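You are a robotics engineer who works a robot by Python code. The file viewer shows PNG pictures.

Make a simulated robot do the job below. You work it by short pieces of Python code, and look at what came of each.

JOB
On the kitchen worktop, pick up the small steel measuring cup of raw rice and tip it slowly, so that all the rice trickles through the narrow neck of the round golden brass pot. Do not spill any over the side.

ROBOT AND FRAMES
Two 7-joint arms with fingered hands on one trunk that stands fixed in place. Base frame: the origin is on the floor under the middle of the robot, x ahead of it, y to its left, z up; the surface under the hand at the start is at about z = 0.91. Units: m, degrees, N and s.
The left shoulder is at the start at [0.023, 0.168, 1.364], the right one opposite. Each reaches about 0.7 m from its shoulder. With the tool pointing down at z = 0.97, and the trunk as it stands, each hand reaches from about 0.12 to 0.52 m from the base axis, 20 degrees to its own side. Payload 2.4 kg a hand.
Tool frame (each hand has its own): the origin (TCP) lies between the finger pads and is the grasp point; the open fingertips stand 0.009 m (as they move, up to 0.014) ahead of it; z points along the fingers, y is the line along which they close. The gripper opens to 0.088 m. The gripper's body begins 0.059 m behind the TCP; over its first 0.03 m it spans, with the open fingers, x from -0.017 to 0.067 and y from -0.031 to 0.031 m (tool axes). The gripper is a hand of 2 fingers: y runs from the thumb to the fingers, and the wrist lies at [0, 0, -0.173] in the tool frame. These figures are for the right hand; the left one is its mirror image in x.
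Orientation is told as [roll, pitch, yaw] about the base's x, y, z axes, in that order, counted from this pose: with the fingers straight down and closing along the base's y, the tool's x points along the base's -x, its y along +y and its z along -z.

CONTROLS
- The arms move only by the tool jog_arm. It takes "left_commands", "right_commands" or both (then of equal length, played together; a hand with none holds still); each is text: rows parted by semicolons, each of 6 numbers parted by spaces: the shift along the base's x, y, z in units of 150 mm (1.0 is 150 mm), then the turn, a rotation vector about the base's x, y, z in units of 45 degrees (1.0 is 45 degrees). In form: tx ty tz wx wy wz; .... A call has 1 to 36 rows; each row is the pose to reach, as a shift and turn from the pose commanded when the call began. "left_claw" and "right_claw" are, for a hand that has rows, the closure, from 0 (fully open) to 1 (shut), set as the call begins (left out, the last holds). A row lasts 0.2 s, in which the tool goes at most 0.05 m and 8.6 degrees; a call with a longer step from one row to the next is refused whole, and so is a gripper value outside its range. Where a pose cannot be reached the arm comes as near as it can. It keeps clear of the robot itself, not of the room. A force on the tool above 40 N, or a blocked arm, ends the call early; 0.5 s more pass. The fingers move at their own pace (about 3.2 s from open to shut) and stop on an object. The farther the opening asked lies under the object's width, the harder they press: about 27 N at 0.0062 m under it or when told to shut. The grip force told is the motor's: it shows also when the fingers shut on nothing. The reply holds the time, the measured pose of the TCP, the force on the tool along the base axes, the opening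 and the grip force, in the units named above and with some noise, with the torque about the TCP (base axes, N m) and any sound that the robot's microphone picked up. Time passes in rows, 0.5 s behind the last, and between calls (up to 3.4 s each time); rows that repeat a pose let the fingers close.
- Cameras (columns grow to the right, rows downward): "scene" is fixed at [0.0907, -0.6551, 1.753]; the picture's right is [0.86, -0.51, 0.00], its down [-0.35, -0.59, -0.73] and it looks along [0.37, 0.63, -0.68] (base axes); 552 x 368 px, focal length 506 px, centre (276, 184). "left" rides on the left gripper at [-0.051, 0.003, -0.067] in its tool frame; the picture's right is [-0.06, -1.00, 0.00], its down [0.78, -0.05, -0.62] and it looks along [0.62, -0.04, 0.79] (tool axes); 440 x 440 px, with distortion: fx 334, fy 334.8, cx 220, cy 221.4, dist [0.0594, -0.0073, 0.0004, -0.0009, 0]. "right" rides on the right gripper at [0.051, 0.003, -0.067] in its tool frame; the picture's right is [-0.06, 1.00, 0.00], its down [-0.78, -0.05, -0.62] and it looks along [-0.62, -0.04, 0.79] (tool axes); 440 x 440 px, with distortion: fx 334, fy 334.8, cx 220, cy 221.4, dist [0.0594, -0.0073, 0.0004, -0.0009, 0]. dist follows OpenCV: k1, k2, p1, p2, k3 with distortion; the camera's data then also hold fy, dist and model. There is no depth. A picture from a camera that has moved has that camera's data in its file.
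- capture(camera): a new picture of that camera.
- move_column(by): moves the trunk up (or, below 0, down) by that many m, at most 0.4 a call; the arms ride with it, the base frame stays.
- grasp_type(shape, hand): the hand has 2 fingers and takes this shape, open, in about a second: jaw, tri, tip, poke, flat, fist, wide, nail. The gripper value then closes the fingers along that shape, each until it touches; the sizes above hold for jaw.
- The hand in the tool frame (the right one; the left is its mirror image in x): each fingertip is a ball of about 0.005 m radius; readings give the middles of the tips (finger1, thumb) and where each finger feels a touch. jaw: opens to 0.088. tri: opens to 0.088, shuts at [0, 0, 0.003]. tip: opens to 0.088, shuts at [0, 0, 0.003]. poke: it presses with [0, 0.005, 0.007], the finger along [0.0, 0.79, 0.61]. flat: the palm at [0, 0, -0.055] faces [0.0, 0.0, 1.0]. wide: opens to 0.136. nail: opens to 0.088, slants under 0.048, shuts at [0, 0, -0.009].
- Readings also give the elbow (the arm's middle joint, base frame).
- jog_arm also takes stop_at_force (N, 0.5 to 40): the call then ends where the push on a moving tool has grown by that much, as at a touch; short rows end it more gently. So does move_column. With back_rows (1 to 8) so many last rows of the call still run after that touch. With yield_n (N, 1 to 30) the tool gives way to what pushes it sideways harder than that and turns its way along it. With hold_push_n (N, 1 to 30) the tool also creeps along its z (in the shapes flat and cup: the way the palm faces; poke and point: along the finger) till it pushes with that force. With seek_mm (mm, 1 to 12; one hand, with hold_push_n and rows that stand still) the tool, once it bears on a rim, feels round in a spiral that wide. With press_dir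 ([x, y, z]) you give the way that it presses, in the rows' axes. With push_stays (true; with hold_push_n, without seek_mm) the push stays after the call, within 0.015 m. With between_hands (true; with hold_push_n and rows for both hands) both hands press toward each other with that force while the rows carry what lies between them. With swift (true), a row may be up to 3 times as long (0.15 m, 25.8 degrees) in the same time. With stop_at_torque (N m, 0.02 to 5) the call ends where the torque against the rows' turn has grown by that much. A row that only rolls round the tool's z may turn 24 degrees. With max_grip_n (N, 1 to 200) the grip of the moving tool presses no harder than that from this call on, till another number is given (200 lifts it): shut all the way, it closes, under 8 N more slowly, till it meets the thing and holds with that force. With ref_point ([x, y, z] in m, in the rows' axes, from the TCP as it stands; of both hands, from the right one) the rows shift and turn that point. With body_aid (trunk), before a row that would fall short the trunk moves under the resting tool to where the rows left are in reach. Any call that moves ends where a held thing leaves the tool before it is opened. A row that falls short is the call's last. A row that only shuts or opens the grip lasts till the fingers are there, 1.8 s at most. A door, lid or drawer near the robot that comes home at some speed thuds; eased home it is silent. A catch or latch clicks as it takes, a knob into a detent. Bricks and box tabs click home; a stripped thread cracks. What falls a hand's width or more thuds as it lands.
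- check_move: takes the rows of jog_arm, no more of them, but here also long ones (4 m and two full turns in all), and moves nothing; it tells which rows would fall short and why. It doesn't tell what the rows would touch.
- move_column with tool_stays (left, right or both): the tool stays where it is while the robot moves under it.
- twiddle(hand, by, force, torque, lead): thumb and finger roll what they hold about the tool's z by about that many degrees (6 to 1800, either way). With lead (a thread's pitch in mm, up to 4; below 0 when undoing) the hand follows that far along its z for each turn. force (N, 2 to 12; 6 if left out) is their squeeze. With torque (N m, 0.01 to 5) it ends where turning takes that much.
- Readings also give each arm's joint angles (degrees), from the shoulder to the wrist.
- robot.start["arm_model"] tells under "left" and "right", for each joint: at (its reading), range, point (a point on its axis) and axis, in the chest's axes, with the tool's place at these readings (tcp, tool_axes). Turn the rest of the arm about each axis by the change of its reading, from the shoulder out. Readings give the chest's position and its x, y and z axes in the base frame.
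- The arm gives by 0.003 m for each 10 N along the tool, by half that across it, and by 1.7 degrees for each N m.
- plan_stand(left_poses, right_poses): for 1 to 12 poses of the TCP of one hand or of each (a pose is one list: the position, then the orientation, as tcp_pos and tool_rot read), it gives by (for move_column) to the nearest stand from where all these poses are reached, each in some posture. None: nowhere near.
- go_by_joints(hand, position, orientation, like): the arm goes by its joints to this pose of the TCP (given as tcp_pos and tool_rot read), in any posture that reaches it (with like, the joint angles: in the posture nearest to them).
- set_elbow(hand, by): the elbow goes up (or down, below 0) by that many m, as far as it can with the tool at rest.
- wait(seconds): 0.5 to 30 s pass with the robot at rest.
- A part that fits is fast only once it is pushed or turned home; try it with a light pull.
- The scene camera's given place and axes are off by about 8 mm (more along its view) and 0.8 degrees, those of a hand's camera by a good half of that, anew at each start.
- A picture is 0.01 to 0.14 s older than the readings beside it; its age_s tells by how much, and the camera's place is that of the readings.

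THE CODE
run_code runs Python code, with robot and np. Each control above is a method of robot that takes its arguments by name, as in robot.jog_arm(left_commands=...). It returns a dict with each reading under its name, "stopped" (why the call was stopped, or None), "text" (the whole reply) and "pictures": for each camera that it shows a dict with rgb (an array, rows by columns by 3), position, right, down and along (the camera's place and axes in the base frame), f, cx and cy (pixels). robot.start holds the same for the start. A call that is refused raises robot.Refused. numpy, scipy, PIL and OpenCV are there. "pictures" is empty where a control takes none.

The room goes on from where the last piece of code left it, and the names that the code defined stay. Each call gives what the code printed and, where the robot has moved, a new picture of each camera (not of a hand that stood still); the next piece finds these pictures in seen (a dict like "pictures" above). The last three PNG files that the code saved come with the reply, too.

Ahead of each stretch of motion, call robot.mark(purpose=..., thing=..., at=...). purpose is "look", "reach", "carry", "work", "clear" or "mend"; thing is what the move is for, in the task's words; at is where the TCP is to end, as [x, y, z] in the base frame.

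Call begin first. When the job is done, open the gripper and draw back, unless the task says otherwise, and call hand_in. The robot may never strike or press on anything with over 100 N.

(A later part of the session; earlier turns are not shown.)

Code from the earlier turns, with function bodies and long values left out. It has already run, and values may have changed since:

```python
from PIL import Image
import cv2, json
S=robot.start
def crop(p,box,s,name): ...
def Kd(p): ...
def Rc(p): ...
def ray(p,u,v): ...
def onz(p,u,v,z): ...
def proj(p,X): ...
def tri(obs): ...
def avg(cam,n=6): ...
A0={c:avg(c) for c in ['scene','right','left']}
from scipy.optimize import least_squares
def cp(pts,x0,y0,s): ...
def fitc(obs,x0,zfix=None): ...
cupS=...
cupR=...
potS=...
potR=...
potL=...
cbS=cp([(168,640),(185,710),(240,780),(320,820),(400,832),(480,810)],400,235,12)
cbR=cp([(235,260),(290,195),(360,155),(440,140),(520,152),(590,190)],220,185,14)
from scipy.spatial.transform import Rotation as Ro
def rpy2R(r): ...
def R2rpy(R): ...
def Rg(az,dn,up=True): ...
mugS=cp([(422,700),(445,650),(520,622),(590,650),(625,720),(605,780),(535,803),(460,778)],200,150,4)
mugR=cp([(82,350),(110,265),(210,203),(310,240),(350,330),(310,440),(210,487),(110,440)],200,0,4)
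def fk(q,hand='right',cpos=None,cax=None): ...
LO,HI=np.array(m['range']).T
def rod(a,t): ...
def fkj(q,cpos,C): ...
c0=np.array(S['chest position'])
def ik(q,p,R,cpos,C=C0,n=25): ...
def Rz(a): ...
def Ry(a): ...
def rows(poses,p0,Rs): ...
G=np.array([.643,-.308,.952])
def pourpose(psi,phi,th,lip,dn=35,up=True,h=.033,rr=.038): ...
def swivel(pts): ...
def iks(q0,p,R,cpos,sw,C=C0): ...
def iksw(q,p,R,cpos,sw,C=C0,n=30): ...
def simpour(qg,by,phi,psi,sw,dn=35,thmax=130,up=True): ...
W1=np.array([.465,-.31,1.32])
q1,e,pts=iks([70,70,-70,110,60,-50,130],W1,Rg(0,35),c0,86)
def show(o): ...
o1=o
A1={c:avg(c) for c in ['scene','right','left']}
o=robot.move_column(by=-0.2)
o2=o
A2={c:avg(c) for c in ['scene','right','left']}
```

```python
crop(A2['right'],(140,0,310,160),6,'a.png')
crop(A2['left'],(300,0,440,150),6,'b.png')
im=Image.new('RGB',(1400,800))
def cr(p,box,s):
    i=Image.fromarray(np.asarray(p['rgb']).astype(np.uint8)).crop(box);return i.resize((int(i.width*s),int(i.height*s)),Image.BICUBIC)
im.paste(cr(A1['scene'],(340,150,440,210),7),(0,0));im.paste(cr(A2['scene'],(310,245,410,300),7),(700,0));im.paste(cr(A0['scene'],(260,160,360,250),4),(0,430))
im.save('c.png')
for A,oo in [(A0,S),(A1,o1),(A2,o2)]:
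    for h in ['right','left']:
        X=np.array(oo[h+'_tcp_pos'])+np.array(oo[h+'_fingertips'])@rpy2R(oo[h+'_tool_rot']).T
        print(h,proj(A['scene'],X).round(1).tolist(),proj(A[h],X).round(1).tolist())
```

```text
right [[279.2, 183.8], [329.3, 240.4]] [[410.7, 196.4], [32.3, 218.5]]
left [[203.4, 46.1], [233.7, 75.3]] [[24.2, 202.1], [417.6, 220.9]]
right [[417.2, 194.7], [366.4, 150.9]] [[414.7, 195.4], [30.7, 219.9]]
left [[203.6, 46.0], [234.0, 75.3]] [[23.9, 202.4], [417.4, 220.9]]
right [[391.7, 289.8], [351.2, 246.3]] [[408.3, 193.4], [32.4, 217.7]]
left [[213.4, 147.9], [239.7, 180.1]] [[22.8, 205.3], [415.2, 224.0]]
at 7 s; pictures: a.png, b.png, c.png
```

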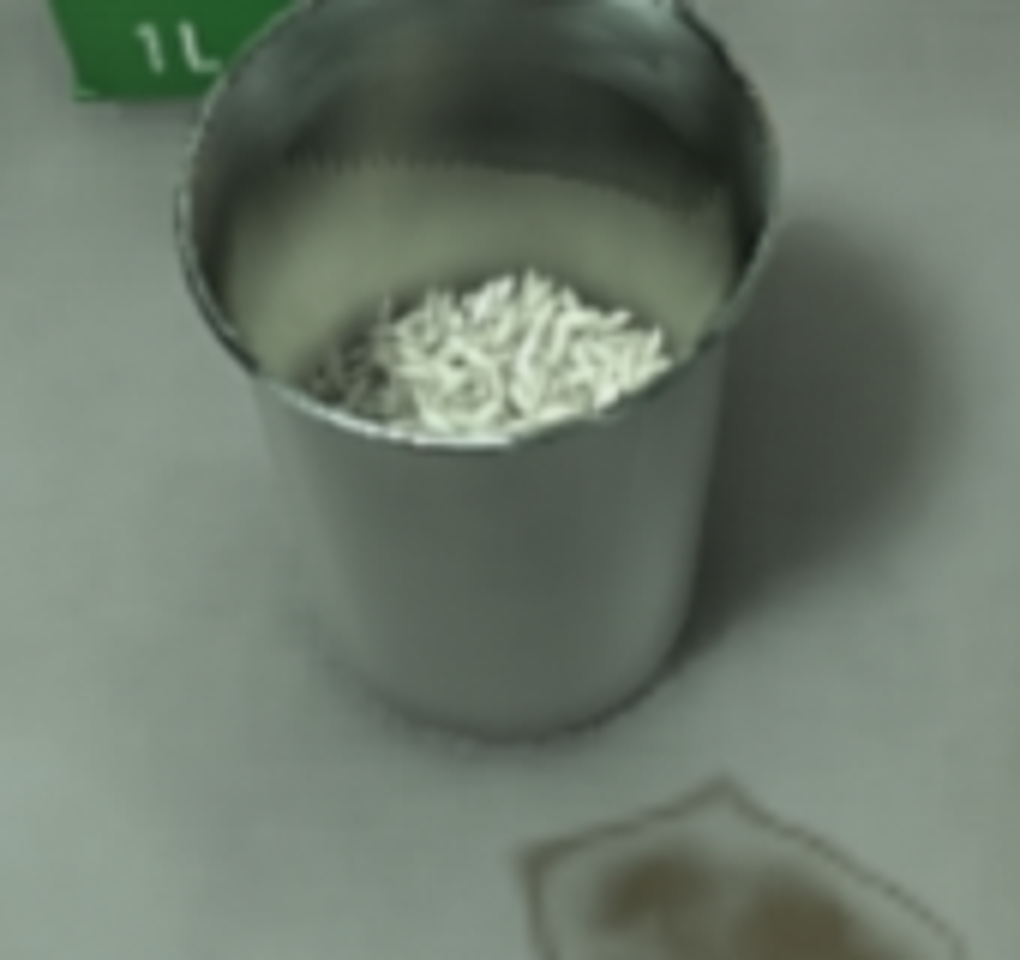

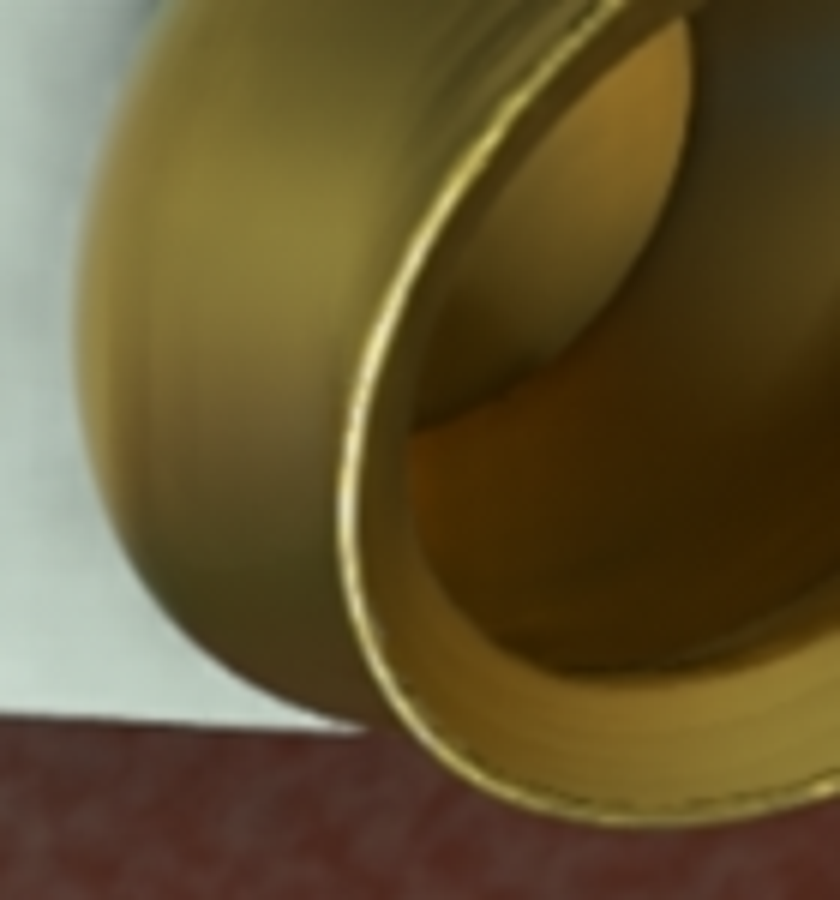

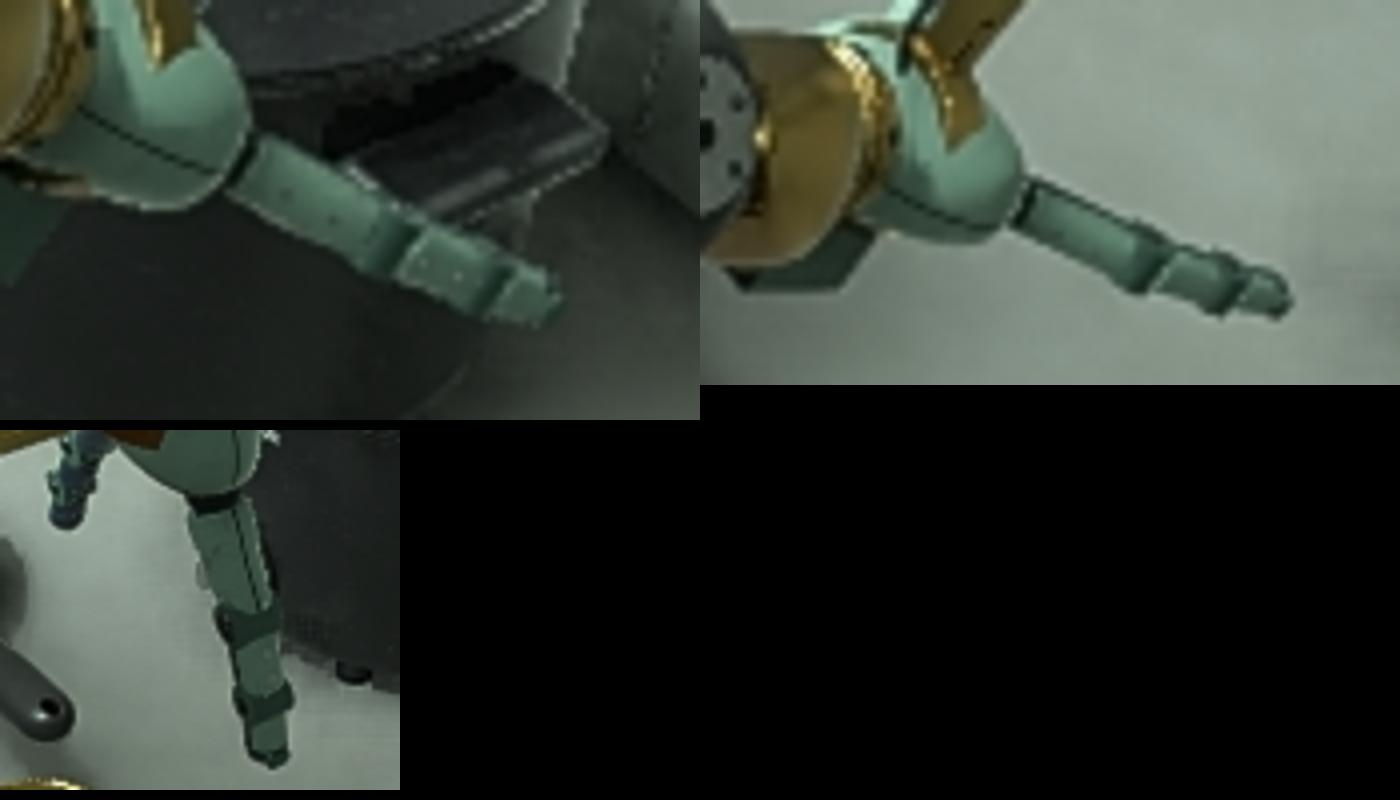

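```python
V={'s':A0['scene'],'r0':A0['right'],'r1':A1['right'],'r2':A2['right'],'l0':A0['left'],'l2':A2['left']}
def c1(u,v,x0,y0,s): return cp([(u,v)],x0,y0,s)[0]
PTS={
 'st1':{'s':c1(125,828,400,235,12),'r0':c1(840,385,130,130,7),'r1':c1(432,775,170,100,7),'r2':c1(522,858,140,0,6)},
 'st2':{'s':c1(905,657,200,150,4),'r0':c1(724,425,130,130,7),'r1':c1(575,720,170,100,7),'r2':c1(724,782,140,0,6)},
 'mk1':{'s':c1(505,152,400,235,12),'r0':c1(1086,803,130,130,7),'r1':c1(92,168,170,100,7),'r2':c1(76,100,140,0,6)},
 'mk2':{'s':c1(862,475,400,235,12),'r1':c1(458,148,170,100,7)},
 'one':{'s':c1(570,170,400,235,12),'r0':c1(1046,826,130,130,7),'r1':c1(154,146,170,100,7),'r2':c1(153,47,140,0,6)},
 'hole':{'s':c1(290,317,200,150,4),'r1':c1(110,344,0,270,4.5)},
}
CIR={
 'cup':{'s':cupS,'r0':[cupR[i] for i in [0,4,5,6,7,8,9,10,11,12,13]],
   'r1':cp([(205,410),(232,325),(310,245),(410,218),(510,247),(575,310),(603,400),(575,500),(490,565),(400,584),(310,562),(235,500)],170,100,7),
   'r2':cp([(178,210),(200,115),(250,40),(690,10),(750,80),(780,170),(755,280),(680,370),(580,425),(460,448),(350,430),(260,380),(200,300)],140,0,6)},
 'pot':{'s':potS,'r0':potR,'l0':potL,
   'r1':cp([(222,755),(211,680),(228,590),(280,500),(360,430),(450,406),(540,428),(610,500),(643,600),(635,690),(608,755)],0,270,4.5),
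   'l2':cp([(612,5),(510,115),(430,235),(368,370),(346,510),(370,650),(450,760),(560,812),(680,822),(830,790)],300,0,6)},
 'mug':{'s':mugS,'r0':mugR,
   'r1':cp([(888,400),(915,290),(980,220),(1060,198),(1160,232),(1222,310),(1241,400),(1210,500),(1140,565),(1060,583),(980,555),(915,490)],0,270,4.5),
   'r2':cp([(412,1095),(388,1000),(410,890),(480,795),(585,762),(690,795),(765,890),(790,1000),(770,1095)],0,0,2.5)},
 'base':{'s':cbS,'r0':cbR,'r2':cp([(372,680),(430,725),(510,742),(590,728),(660,680)],140,0,6)},
}
def tips(oo,h): return np.array(oo[h+'_tcp_pos'])+np.array(oo[h+'_fingertips'])@rpy2R(oo[h+'_tool_rot']).T
KN=[('s',tips(S,'right')[0],c1(66,512-430,260,160,4),1.),('s',tips(S,'right')[1],c1(268,748-430,260,160,4),1.),
    ('s',tips(o1,'right')[0],c1(538,298,340,150,7),1.),('s',tips(o2,'right')[0],c1(1273-700,298,310,245,7),1.)]
for k,oo in [('r0',S),('r1',o1),('r2',o2)]:
    KN+=[(k,tips(oo,'right')[0],(430,168),12.),(k,tips(oo,'right')[1],(2,192),12.)]
for k,oo in [('l0',S),('l2',o2)]:
    KN+=[(k,tips(oo,'left')[0],(22,192),10.),(k,tips(oo,'left')[1],(407,214),10.)]
def corr(p,d):
    R=Ro.from_matrix(Rc(p)).as_matrix();q=dict(p);q['position']=np.array(p['position'])+R.T@d[:3]
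    R2=Ro.from_rotvec(d[3:6]).as_matrix()@R;q['right'],q['down'],q['along']=R2;return q
def onzs(p,uv,z):
    K,d=Kd(p);x=cv2.undistortPoints(np.array(uv,float)[:,None],K,d)[:,0];r=np.c_[x,np.ones(len(x))]@Rc(p);o=np.array(p['position'])
    t=(z-o[2])/r[:,2];return o+r*t[:,None],t
CI={'cup':[.643,-.308,.985,.038],'pot':[.356,-.171,1.03,.046],'mug':[.39,-.31,1.,.042],'base':[.643,-.308,.91,.03]}
def BA():
    vk=list(V);pk=list(PTS);ck=list(CIR)
    x0=np.r_[np.zeros(18+6*len(vk)),np.concatenate([tri([(V[k],*uv) for k,uv in PTS[n].items()])[0] for n in pk]),np.concatenate([CI[n] for n in ck])]
    def un(x):
        D=dict(zip('srl',x[:18].reshape(3,6)));N=x[18:18+6*len(vk)].reshape(-1,6);i=18+6*len(vk)
        return D,N,dict(zip(pk,x[i:i+3*len(pk)].reshape(-1,3))),dict(zip(ck,x[i+3*len(pk):].reshape(-1,4)))
    def f(x):
        D,N,P,Cc=un(x);W={k:corr(V[k],D[k[0]]+N[i]*(k!='s')) for i,k in enumerate(vk)}
        r=[D['s']/[.006,.006,.012,.01,.01,.01],D['r']/[.004,.004,.007,.006,.006,.006],D['l']/[.004,.004,.007,.006,.006,.006],(N/[.0006,.0006,.0006,.002,.002,.002]).ravel()]
        for n in pk:
            for k,uv in PTS[n].items(): r.append((proj(W[k],P[n])[0]-uv)/.6)
        for n in ck:
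            for k,uv in CIR[n].items():
                X,t=onzs(W[k],uv,Cc[n][2]);r.append((np.linalg.norm(X[:,:2]-Cc[n][:2],axis=1)-Cc[n][3])/t*W[k]['f']/1.0)
        for k,X,uv,sg in KN: r.append((proj(W[k],X)[0]-uv)/sg)
        r.append([(P[n][2]-P['st1'][2])/.0005 for n in ['st2','mk1','mk2']]);r.append((Cc['base'][:2]-Cc['cup'][:2])/.0005)
        return np.concatenate(r)
    o=least_squares(f,x0,x_scale=.01,loss='soft_l1');sd=np.sqrt(np.diag(np.linalg.inv(o.jac.T@o.jac)))
    D,N,P,Cc=un(o.x);_,_,Ps,Cs=un(sd)
    print('rms',np.sqrt(np.mean(o.fun**2)),np.abs(o.fun).max())
    for k in D:print(k,(D[k][:3]*1000).round(1),np.degrees(D[k][3:]).round(2))
    for k in P:print(k,P[k].round(4))
    for k in Cc:print(k,Cc[k].round(4),Cs[k].round(4))
    return D,P,Cc
D,PP,CC=BA()
```

```text
rms 0.4918376828797209 2.680004228894836
s [ 4.6 -2.1  0. ] [ 0.43  0.24 -0.23]
r [2.  5.1 9.8] [0.28 0.02 0.08]
l [ 1.5  2.1 -1.4] [ 0.04 -0.    0.06]
st1 [ 0.5967 -0.3103  0.9112]
st2 [ 0.6078 -0.3422  0.9111]
mk1 [ 0.7496 -0.2371  0.9112]
mk2 [ 0.7498 -0.3221  0.9112]
one [ 0.7469 -0.2528  0.9227]
hole [ 0.4208 -0.0831  1.0108]
cup [ 0.6462 -0.3088  0.9878  0.0377] [0.0017 0.0008 0.0022 0.0003]
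pot [ 0.3595 -0.1726  1.0294  0.0462] [0.001  0.0009 0.0018 0.0002]
mug [ 0.4025 -0.3098  0.9908  0.043 ] [0.0008 0.0008 0.0019 0.0003]
base [ 0.6461 -0.3093  0.9133  0.0294] [0.0017 0.001  0.004  0.0017]
at 7 s; pictures: none, as the robot has not moved
```

```python
CUP=CC['cup'].copy();POT=CC['pot'][:3].copy()
cmdp=np.array([.4653,-.3097,1.1207]);cmdR=Rg(0,35)
def ease(n): 
    s=np.arange(1,n+1)/n;return s*s*(3-2*s)
def play(poses,**kw):
    global cmdp,cmdR
    o=robot.jog_arm(right_commands=rows(poses,cmdp,cmdR),**kw)
    if o['stopped'] is None: cmdp,cmdR=np.array(poses[-1][0]),poses[-1][1]
    else: cmdp,cmdR=np.array(o['right_tcp_pos']),rpy2R(o['right_tool_rot'])
    return o
DN=32;G=np.array([.644,-.3088,.952])
PG=np.array([.575,-.3088,1.003])
ps=[(cmdp+(PG-cmdp)*s,Rg(0,35+(DN-35)*s)) for s in ease(9)]
print(robot.check_move(right_commands=rows(ps+[(G,Rg(0,DN))],cmdp,cmdR))['text'])
robot.mark(purpose='reach',thing='small steel measuring cup of raw rice',at=G.tolist())
o=play(ps,right_claw=0);show(o);o3=o
A3={c:avg(c) for c in ['scene','right']}
crop(A3['right'],(0,0,440,440),2.5,'a.png');crop(A3['scene'],(200,180,500,368),4,'b.png')
```

```text
every row is in reach
right fingertips at the last pose, as now bent (base frame): [[0.647, -0.358, 0.949], [0.646, -0.259, 0.95]]
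stopped None
clock 9.2
right_tcp_pos [0.5748, -0.3095, 1.001]
right_tool_rot [0.3, 57.8, -179.6]
right_force [0.6, 0.1, 0.4]
right_wrist_torque [0.0, 0.01, 0.0]
right_grip_width 0.0885
right_grasp_force 0.0
right_joint angles [55.2, 54.2, -46.2, 86.3, 41.3, -45.7, 120.9]
right_elbow [0.1869, -0.3765, 1.067]
chest position [0.0208, -0.0016, 1.163]
chest axes [[0.9975, 0.0001, -0.0702], [0.0, 1.0, 0.0014], [0.0702, -0.0014, 0.9975]]
left_tcp_pos [0.3554, -0.039, 1.1858]
swivel 67.86891663704459
at 9 s; pictures: scene, right, a.png, b.png
```

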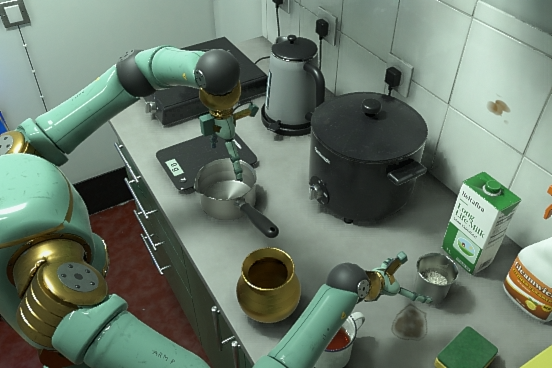

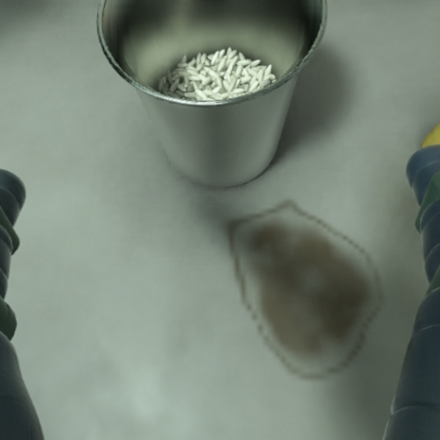

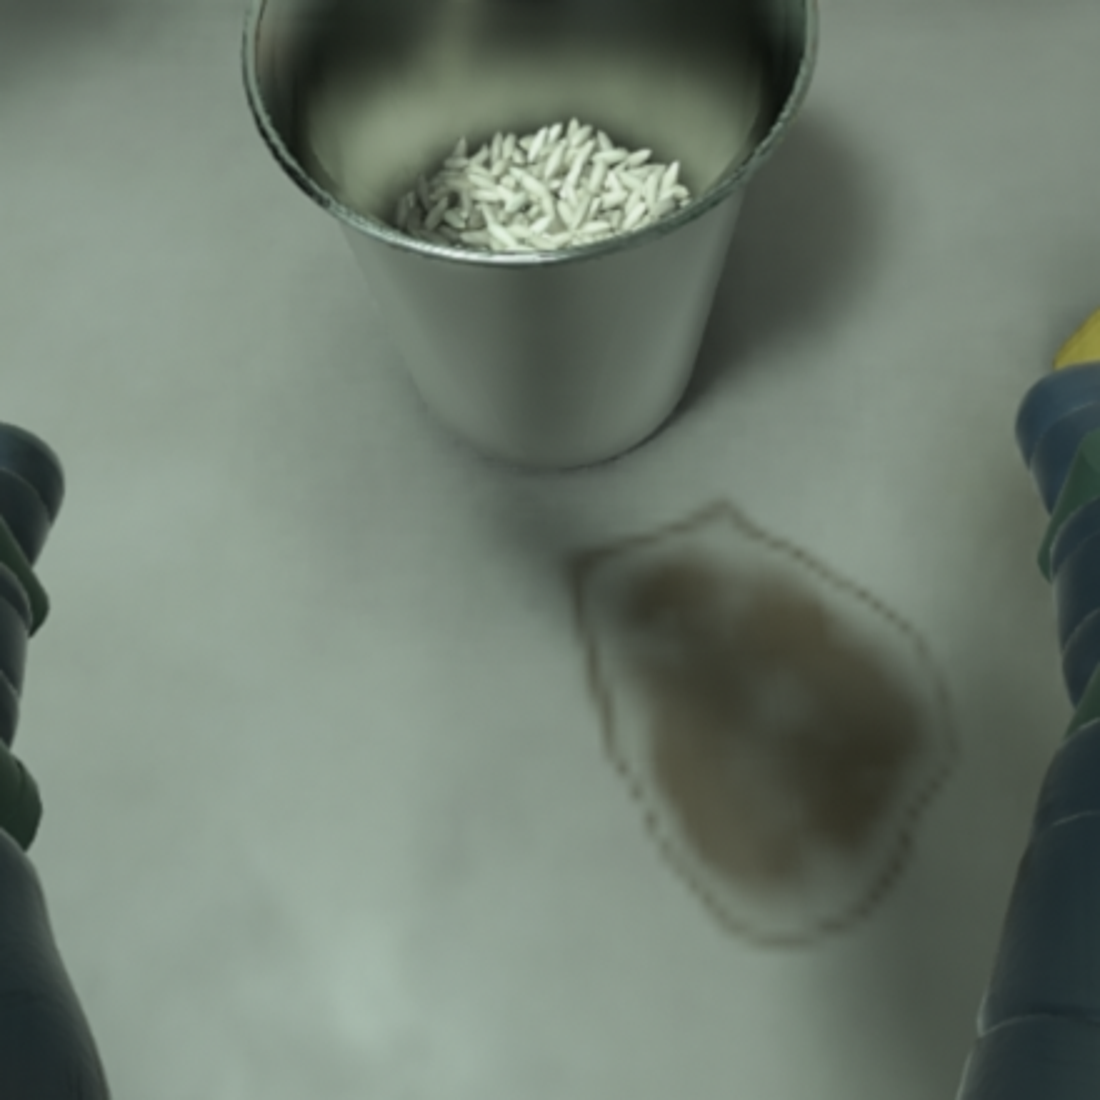

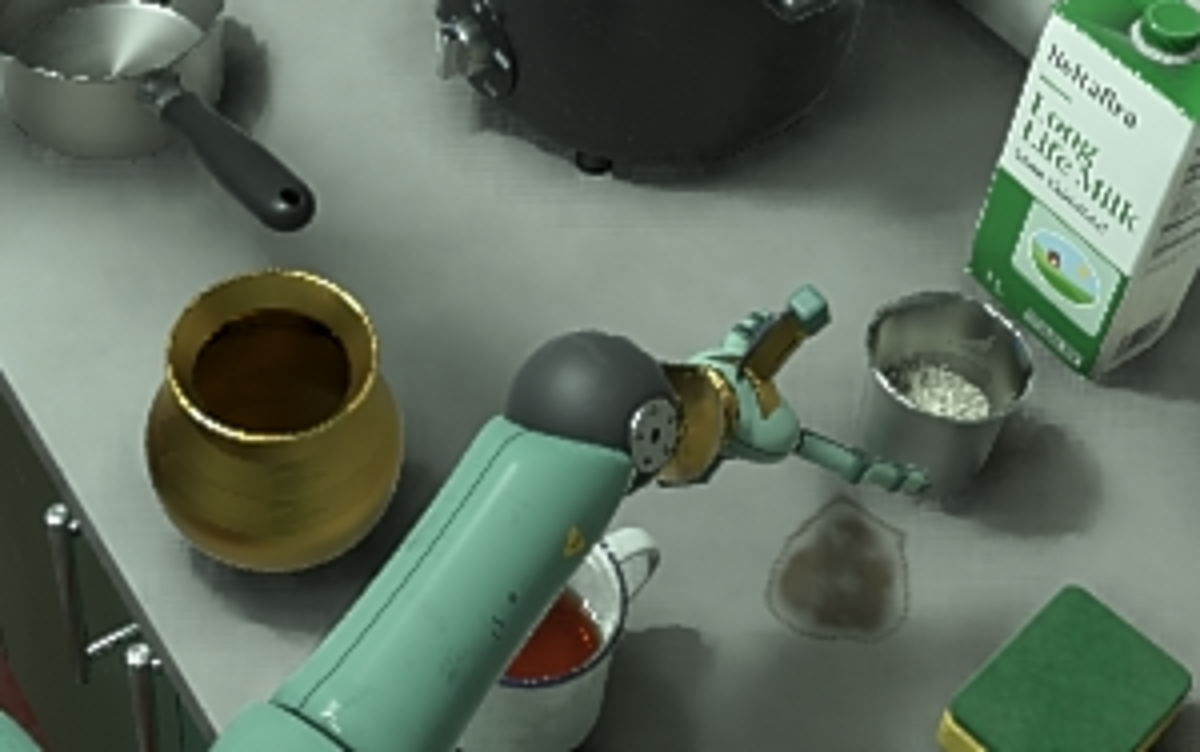

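```python
V['r3']=A3['right']
PTS['st1']['r3']=c1(572,562,0,0,2.5);PTS['st2']['r3']=c1(724,503,0,0,2.5)
CIR['cup']['r3']=cp([(252,5),(247,60),(265,130),(325,203),(410,246),(520,262),(620,246),(710,207),(780,130),(812,50),(812,5)],0,0,2.5)
CIR['base']['r3']=cp([(450,432),(500,460),(560,469),(620,455),(670,415)],0,0,2.5)
KN.append(('s',tips(o3,'right')[0],c1(917,480,200,180,4),1.))
D,PP,CC=BA()
```

```text
rms 0.5196041226652008 2.5674871107261956
s [ 4.  -2.3 -1.9] [ 0.44  0.21 -0.22]
r [2.1 5.5 9.7] [0.23 0.02 0.16]
l [ 1.4  2.1 -1.4] [ 0.04 -0.    0.07]
st1 [ 0.5981 -0.3105  0.909 ]
st2 [ 0.6095 -0.3423  0.909 ]
mk1 [ 0.7519 -0.2362  0.909 ]
mk2 [ 0.7522 -0.3218  0.9091]
one [ 0.7494 -0.252   0.9204]
hole [ 0.4208 -0.0831  1.0106]
cup [ 0.6486 -0.3083  0.9852  0.038 ] [0.0012 0.0008 0.0016 0.0002]
pot [ 0.3595 -0.1726  1.029   0.0463] [0.001  0.0009 0.0018 0.0002]
mug [ 0.4027 -0.31    0.9901  0.0431] [0.0008 0.0008 0.0018 0.0003]
base [ 0.6485 -0.3087  0.9122  0.031 ] [0.0013 0.0008 0.0024 0.0008]
at 9 s; pictures: none, as the robot has not moved
```

```python
CUP=CC['cup'].copy();POT=CC['pot'][:3].copy()
cmdp=np.array([.575,-.3092,1.002])
G=np.array([.6465,-.3083,.9500])
ps=[(cmdp+(G-cmdp)*np.array([s**1.15,s,s]),Rg(0,DN)) for s in ease(10)]
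robot.mark(purpose='reach',thing='small steel measuring cup of raw rice',at=G.tolist())
o=play(ps,right_claw=0);show(o);o4=o
A4={c:avg(c) for c in ['scene','right']}
crop(A4['right'],(0,0,440,440),2.5,'a.png');crop(A4['scene'],(200,180,500,368),4,'b.png')
```

```text
stopped None
clock 11.6
right_tcp_pos [0.6469, -0.3076, 0.9498]
right_tool_rot [0.3, 57.8, -179.6]
right_force [-0.1, 0.1, -0.2]
right_wrist_torque [0.02, -0.01, 0.01]
right_grip_width 0.0885
right_grasp_force 0.1
right_joint angles [64.2, 36.2, -51.7, 50.2, 49.3, -31.5, 102.0]
right_elbow [0.2467, -0.3116, 1.0637]
chest position [0.0213, -0.0013, 1.1627]
chest axes [[0.9975, 0.0001, -0.0707], [0.0, 1.0, 0.0011], [0.0707, -0.0011, 0.9975]]
left_tcp_pos [0.3555, -0.039, 1.1856]
swivel 62.76247196745684
at 12 s; pictures: scene, right, a.png, b.png
```

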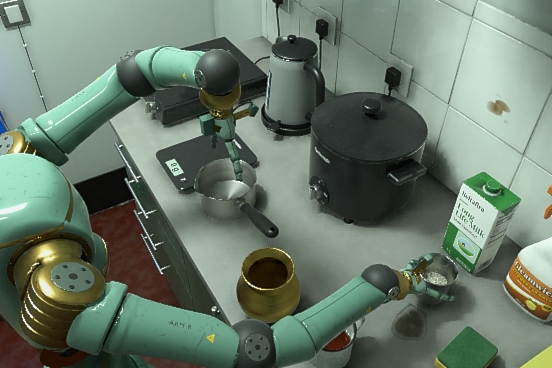

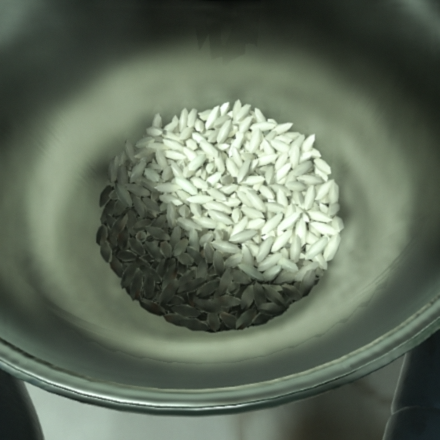

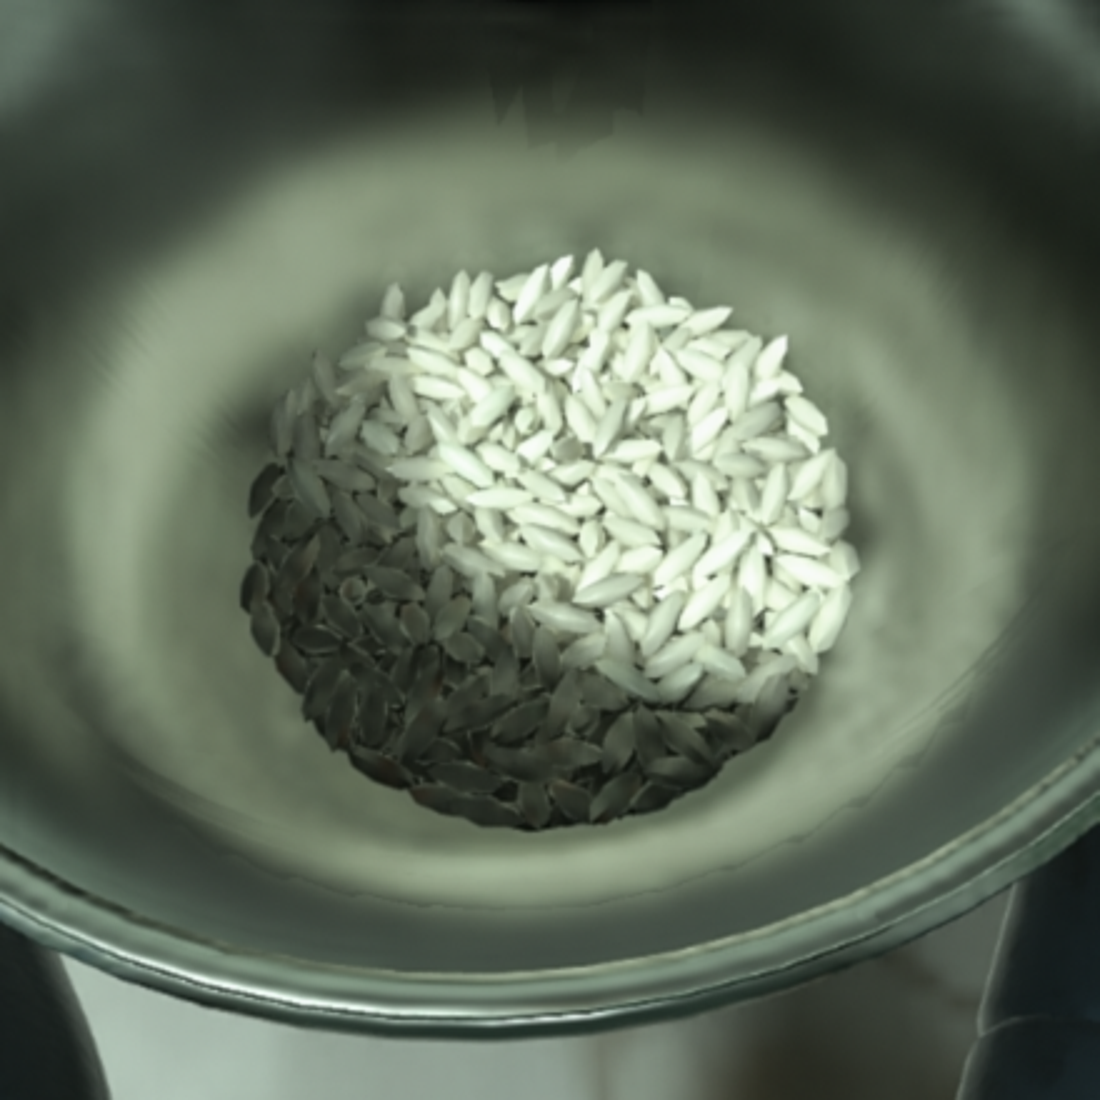

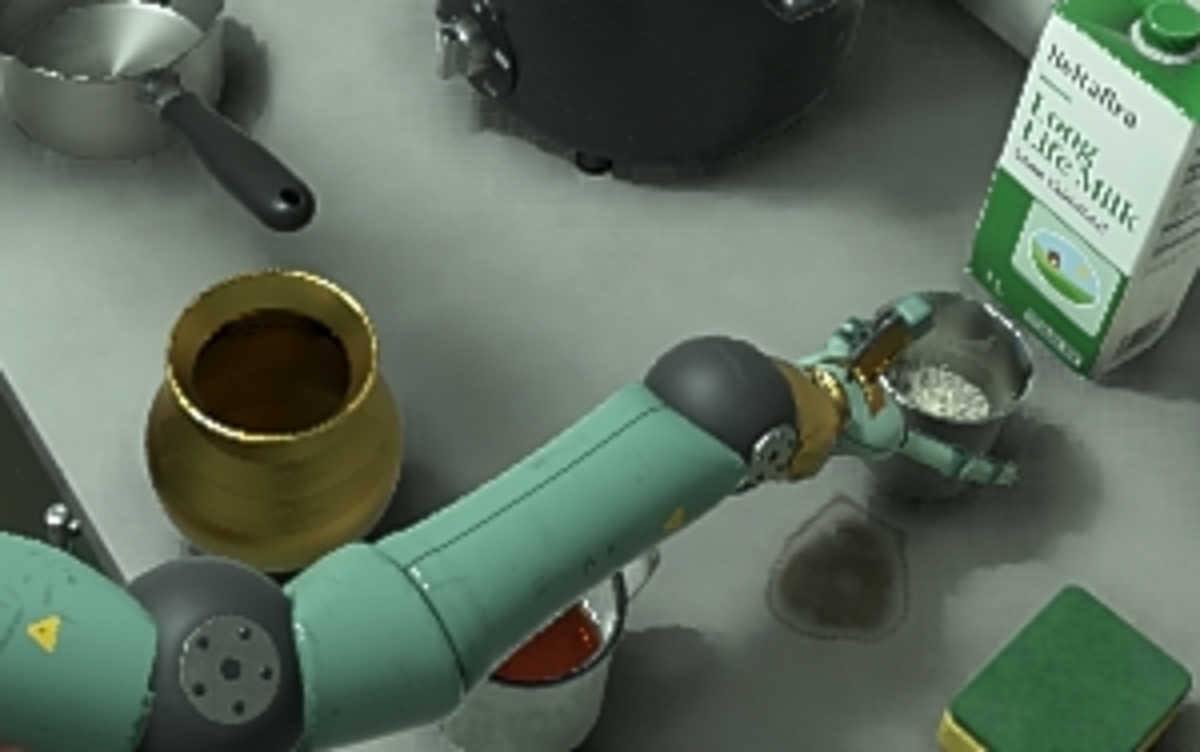

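```python
rim4=cp([(2,895),(150,960),(300,1000),(500,1016),(700,985),(850,935),(1000,860),(1098,790)],0,0,2.5)
r4=corr(A4['right'],D['r'])
for z in [.983,.985,.987]: print(fitc([(r4,rim4)],[.648,-.308,1,.038],z))
o=play([(G,Rg(0,DN))]*3,right_claw=1,max_grip_n=16);print(o['text']);o5=o
A5={c:avg(c) for c in ['scene','right']}
crop(A5['right'],(0,0,440,440),2.5,'a.png');crop(A5['scene'],(380,230,480,320),10,'b.png')
```

```text
(array([ 0.6516, -0.3078,  0.983 ,  0.0412]), 0.0001)
(array([ 0.6495, -0.308 ,  0.985 ,  0.0388]), 0.0001)
(array([ 0.6475, -0.3082,  0.987 ,  0.0365]), 0.0)
clock: 13.8
left_tcp_pos: [0.3556, -0.0389, 1.1856]
left_tool_rot: [0.0, 0.1, 0.0]
left_force: [-0.5, 0.1, 0.5]
left_mean force: [0.0, 0.03, 0.0]
left_wrist_torque: [0.02, 0.01, -0.01]
left_grip_width: 0.0881
left_grasp_force: 0.1
left_shape: jaw
left_fingertips: [[0.0006, 0.0495, 0.0033], [0.0, -0.0506, 0.003]]
left_joint angles: [113.6, 9.1, -73.0, 83.6, -71.6, 111.2, -9.1]
left_elbow: [0.2894, 0.1832, 1.2619]
right_tcp_pos: [0.6469, -0.3075, 0.9498]
right_tool_rot: [0.4, 57.9, -179.8]
right_force: [0.0, -0.5, 0.6]
right_mean force: [0.18, 0.03, -0.21]
right_wrist_torque: [-0.03, -0.02, 0.01]
right_grip_width: 0.0578
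right_grasp_force: 15.6
right_shape: jaw
right_fingertips: [[0.0002, 0.0341, 0.004], [0.0003, -0.0353, 0.0037]]
right_touch: [[-0.0003, 0.0319, 0.0041], [0.0008, -0.0325, -0.0004]]
right_joint angles: [64.2, 36.2, -51.7, 50.3, 49.2, -31.5, 102.1]
right_elbow: [0.2467, -0.3116, 1.0637]
right joints allow a turn about the tool's z of: [180.0, -360.0]
trunk travel left (down, up): [-0.392, 0.458]
chest position: [0.0213, -0.0013, 1.1627]
chest axes: [[0.9975, 0.0001, -0.0707], [0.0, 1.0, 0.0011], [0.0707, -0.0011, 0.9975]]
at 14 s; pictures: scene, right, a.png, b.png
```

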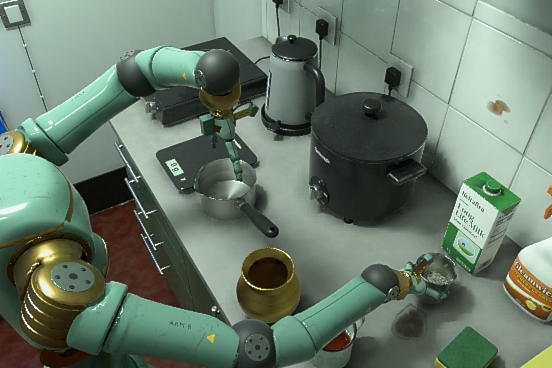

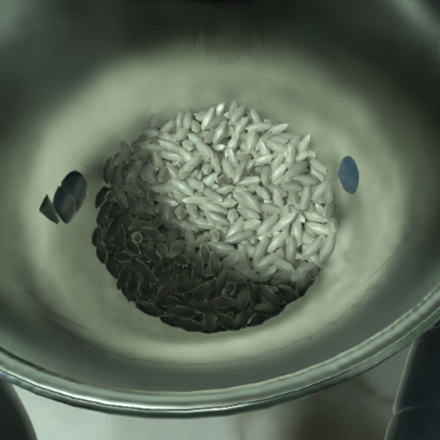

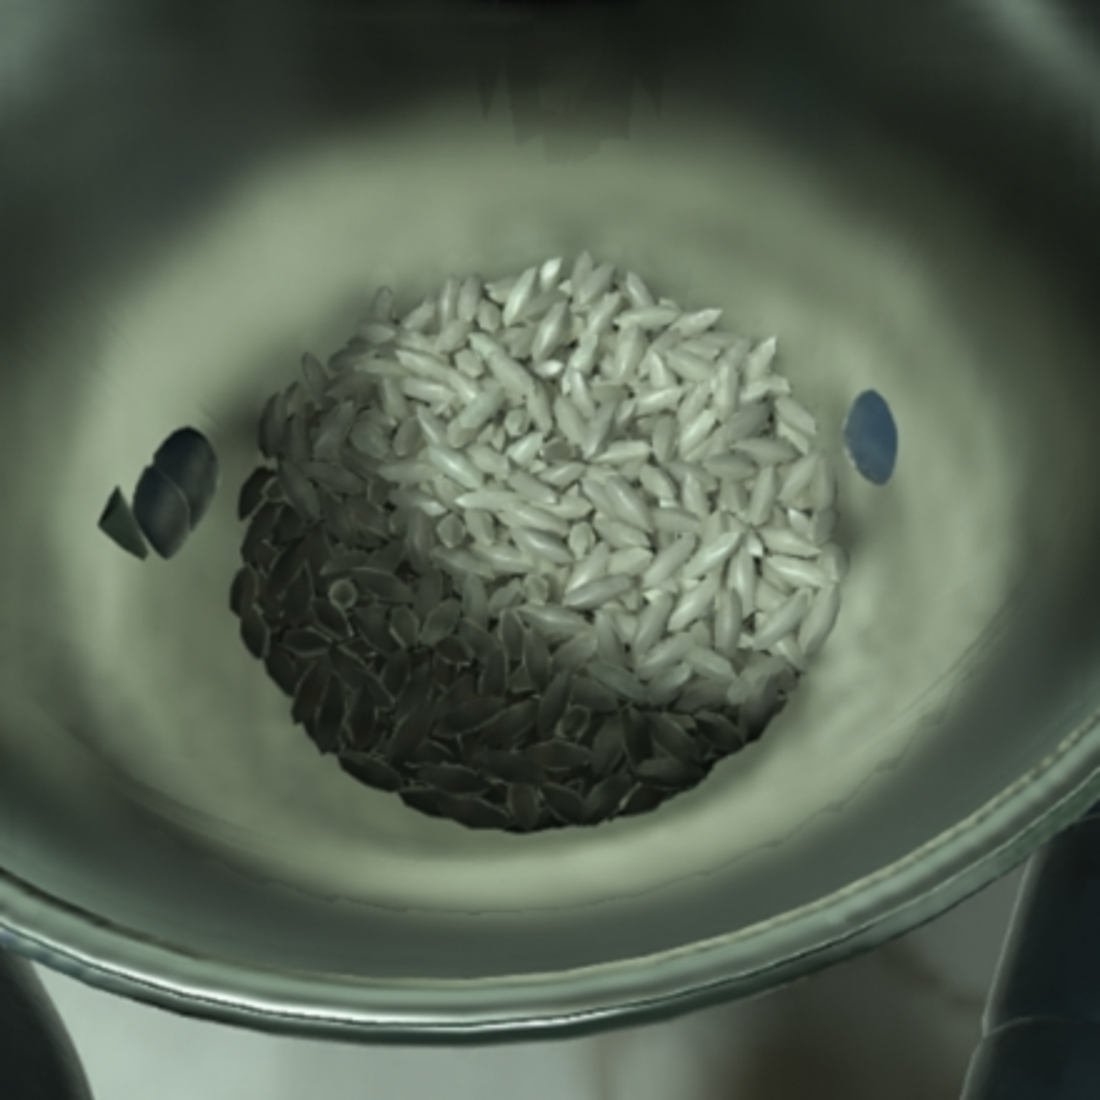

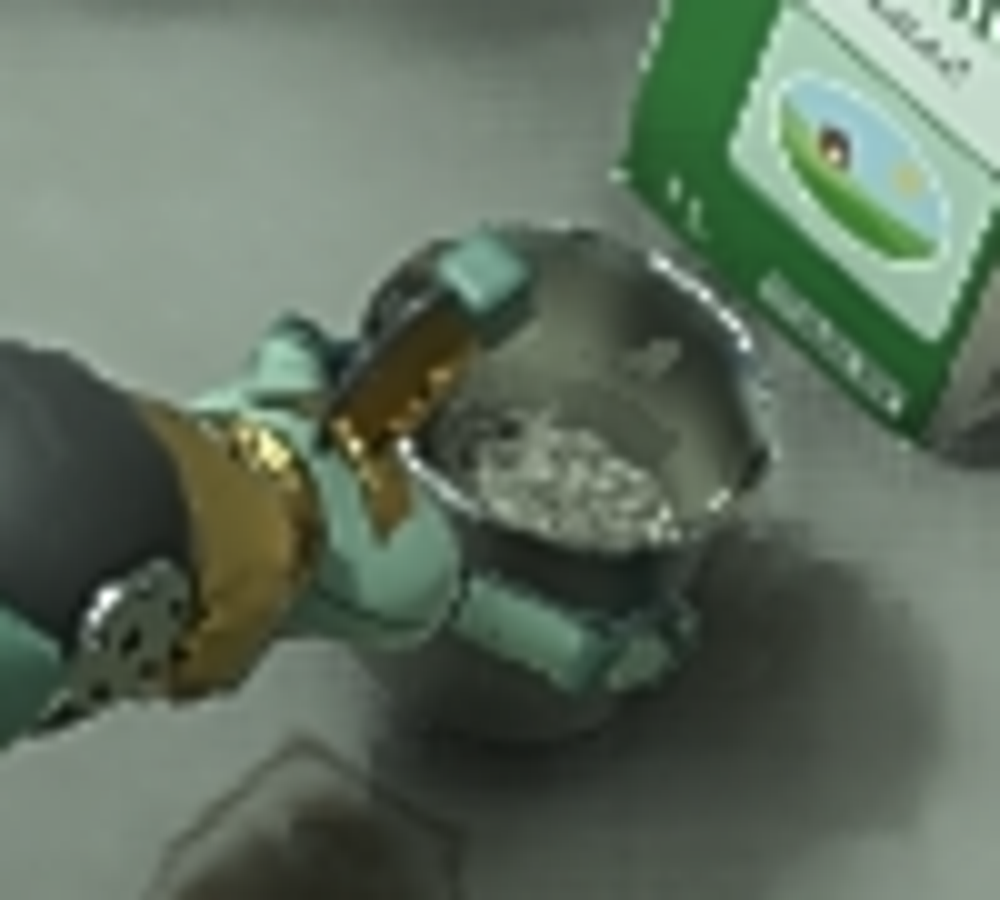

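```python
o=play([(G,Rg(0,DN))],right_claw=1,max_grip_n=9);o6=o
for k in ['clock','right_grip_width','right_grasp_force','right_fingertips','right_touch','right_mean force','right_tcp_pos']:print(k,o.get(k))
```

```text
clock 15.1
right_grip_width 0.0582
right_grasp_force 9.2
right_fingertips [[0.0002, 0.0341, 0.004], [0.0003, -0.0353, 0.0037]]
right_touch [[0.0001, 0.0322, 0.0032], [0.0003, -0.0319, 0.0008]]
right_mean force [0.17, 0.32, -0.08]
right_tcp_pos [0.6467, -0.3076, 0.9498]
at 15 s; pictures: scene
```

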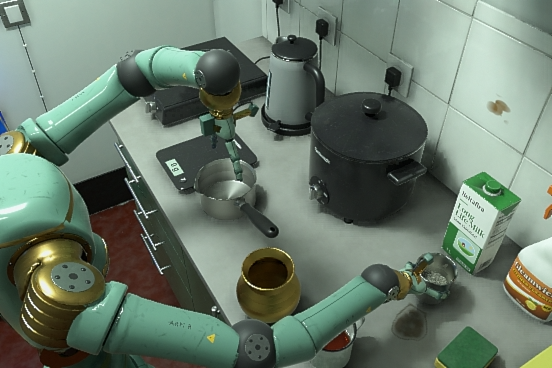

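```python
A6={c:avg(c) for c in ['right']}
crop(A6['right'],(0,0,440,440),2.5,'a.png')
out=[]
qg=o6['right_joint angles']
for by in [0,.05,.1]:
  for phi in [30,40,50,60]:
    for psi in [50,60,70,80,90,100]:
      L=[];mm=[]
      for sw in [40,55,70]:
        o=simpour(qg,by,phi,psi,sw,dn=32,thmax=135)
        if o is None: L.append('--');mm.append(0);continue
        Q,W,EL=o;mg=np.minimum(Q-LO,HI-Q).min(0);mm.append(mg.min())
        L.append(f"m{mg.min():.0f}j{mg.argmin()+1} st{np.abs(np.diff(Q[2:],axis=0)).max():.0f} j6>{np.abs(Q[2:,5]).min():.0f}")
      out.append((min(mm),f"by{by} phi{phi} psi{psi} "+' | '.join(L)))
for a,b in sorted(out,reverse=True)[:30]:print(b)
```

```text
by0.05 phi60 psi80 m30j4 st115 j6>5 | m30j4 st30 j6>21 | m30j4 st25 j6>20
by0.05 phi60 psi70 m30j4 st24 j6>22 | m30j4 st21 j6>20 | m30j4 st21 j6>19
by0.05 phi60 psi60 m29j4 st18 j6>22 | m29j4 st17 j6>20 | m29j4 st19 j6>19
by0.05 phi50 psi80 m28j4 st19 j6>22 | m28j4 st18 j6>21 | m28j4 st19 j6>20
by0.1 phi60 psi80 m24j4 st119 j6>8 | m24j4 st40 j6>15 | m24j4 st35 j6>18
by0.1 phi60 psi70 m24j4 st30 j6>21 | m24j4 st26 j6>20 | m24j4 st26 j6>18
by0.1 phi60 psi60 m24j4 st21 j6>20 | m24j4 st20 j6>19 | m24j4 st23 j6>18
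by0.1 phi50 psi90 m24j4 st35 j6>21 | m24j4 st27 j6>21 | m24j4 st25 j6>20
by0.1 phi50 psi80 m24j4 st22 j6>21 | m24j4 st21 j6>20 | m24j4 st22 j6>19
by0.1 phi50 psi70 m24j4 st18 j6>21 | m24j4 st18 j6>20 | m24j4 st20 j6>18
by0.1 phi40 psi90 m24j6 st18 j6>23 | m24j4 st18 j6>21 | m24j4 st19 j6>20
by0.05 phi50 psi70 m27j4 st16 j6>22 | m27j4 st16 j6>20 | m23j6 st18 j6>19
by0.05 phi60 psi90 m23j6 st71 j6>6 | m30j4 st121 j6>6 | m30j4 st43 j6>14
by0.05 phi50 psi90 m22j6 st29 j6>23 | m29j4 st22 j6>22 | m29j4 st21 j6>21
by0.05 phi40 psi90 m22j6 st17 j6>23 | m26j4 st16 j6>22 | m26j4 st17 j6>21
by0 phi60 psi80 m22j4 st108 j6>5 | m22j4 st25 j6>22 | m22j4 st21 j6>20
by0.1 phi60 psi50 m24j4 st18 j6>21 | m24j4 st19 j6>19 | m21j6 st22 j6>18
by0 phi60 psi90 m21j6 st25 j6>3 | m25j4 st107 j6>9 | m25j4 st33 j6>19
by0 phi60 psi70 m20j4 st21 j6>23 | m20j4 st18 j6>22 | m20j4 st18 j6>20
by0.1 phi40 psi80 m24j4 st16 j6>21 | m24j4 st16 j6>20 | m19j6 st18 j6>19
by0.1 phi50 psi100 m18j6 st88 j6>6 | m22j6 st113 j6>7 | m24j4 st35 j6>19
by0 phi60 psi60 m18j4 st16 j6>23 | m18j4 st15 j6>22 | m18j4 st16 j6>20
by0 phi50 psi90 m18j4 st26 j6>24 | m18j4 st20 j6>22 | m18j4 st19 j6>21
by0.05 phi60 psi50 m27j4 st15 j6>22 | m27j4 st16 j6>21 | m18j6 st18 j6>20
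by0.1 phi40 psi100 m18j6 st24 j6>24 | m22j6 st21 j6>23 | m24j4 st21 j6>22
by0.1 phi30 psi100 m17j6 st16 j6>24 | m22j6 st17 j6>23 | m22j6 st18 j6>22
by0 phi50 psi80 m17j4 st17 j6>23 | m17j4 st16 j6>22 | m17j4 st17 j6>20
by0 phi50 psi70 m17j4 st15 j6>23 | m17j4 st15 j6>22 | m17j4 st16 j6>20
by0 phi40 psi90 m16j4 st16 j6>24 | m16j4 st16 j6>22 | m16j4 st17 j6>21
by0.05 phi50 psi100 m15j6 st115 j6>9 | m22j6 st38 j6>20 | m29j6 st27 j6>22
at 15 s; pictures: a.png
```

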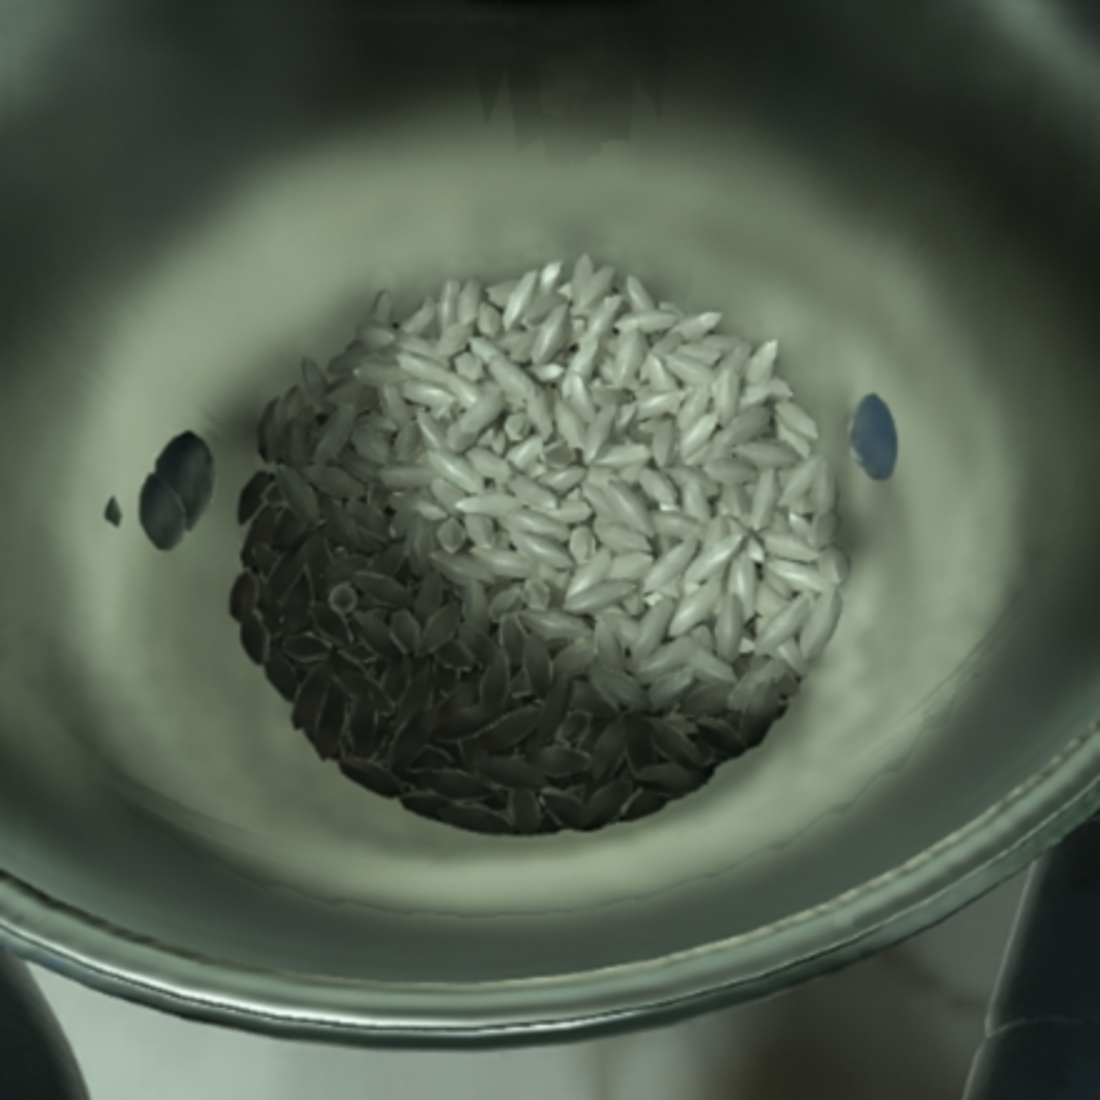

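```python
robot.mark(purpose='carry',thing='small steel measuring cup of raw rice',at=[.40,-.23,1.075])
o=robot.move_column(by=0.24);show(o);o7=o;print(o['right_touch'])
A7={c:avg(c) for c in ['scene','right','left']}
crop(A7['right'],(0,0,440,440),2.5,'a.png');crop(A7['left'],(260,0,440,90),7,'b.png')
```

```text
stopped None
clock 18.6
right_tcp_pos [0.647, -0.3091, 1.1892]
right_tool_rot [0.3, 57.7, -179.7]
right_force [-0.8, -0.3, -0.7]
right_wrist_torque [-0.01, -0.03, 0.01]
right_grip_width 0.0582
right_grasp_force 8.5
right_joint angles [57.1, 21.7, -14.3, 39.8, 34.7, -38.0, 77.1]
right_elbow [0.2485, -0.2633, 1.2877]
chest position [0.0076, -0.0015, 1.4034]
chest axes [[0.9999, 0.0, -0.0116], [0.0, 1.0, 0.0011], [0.0116, -0.0011, 0.9999]]
left_tcp_pos [0.3565, -0.0388, 1.4241]
swivel 24.572107732758386
[[-0.0004, 0.0319, 0.0044], [0.0, -0.0324, 0.0015]]
at 19 s; pictures: scene, right, left, a.png, b.png
```

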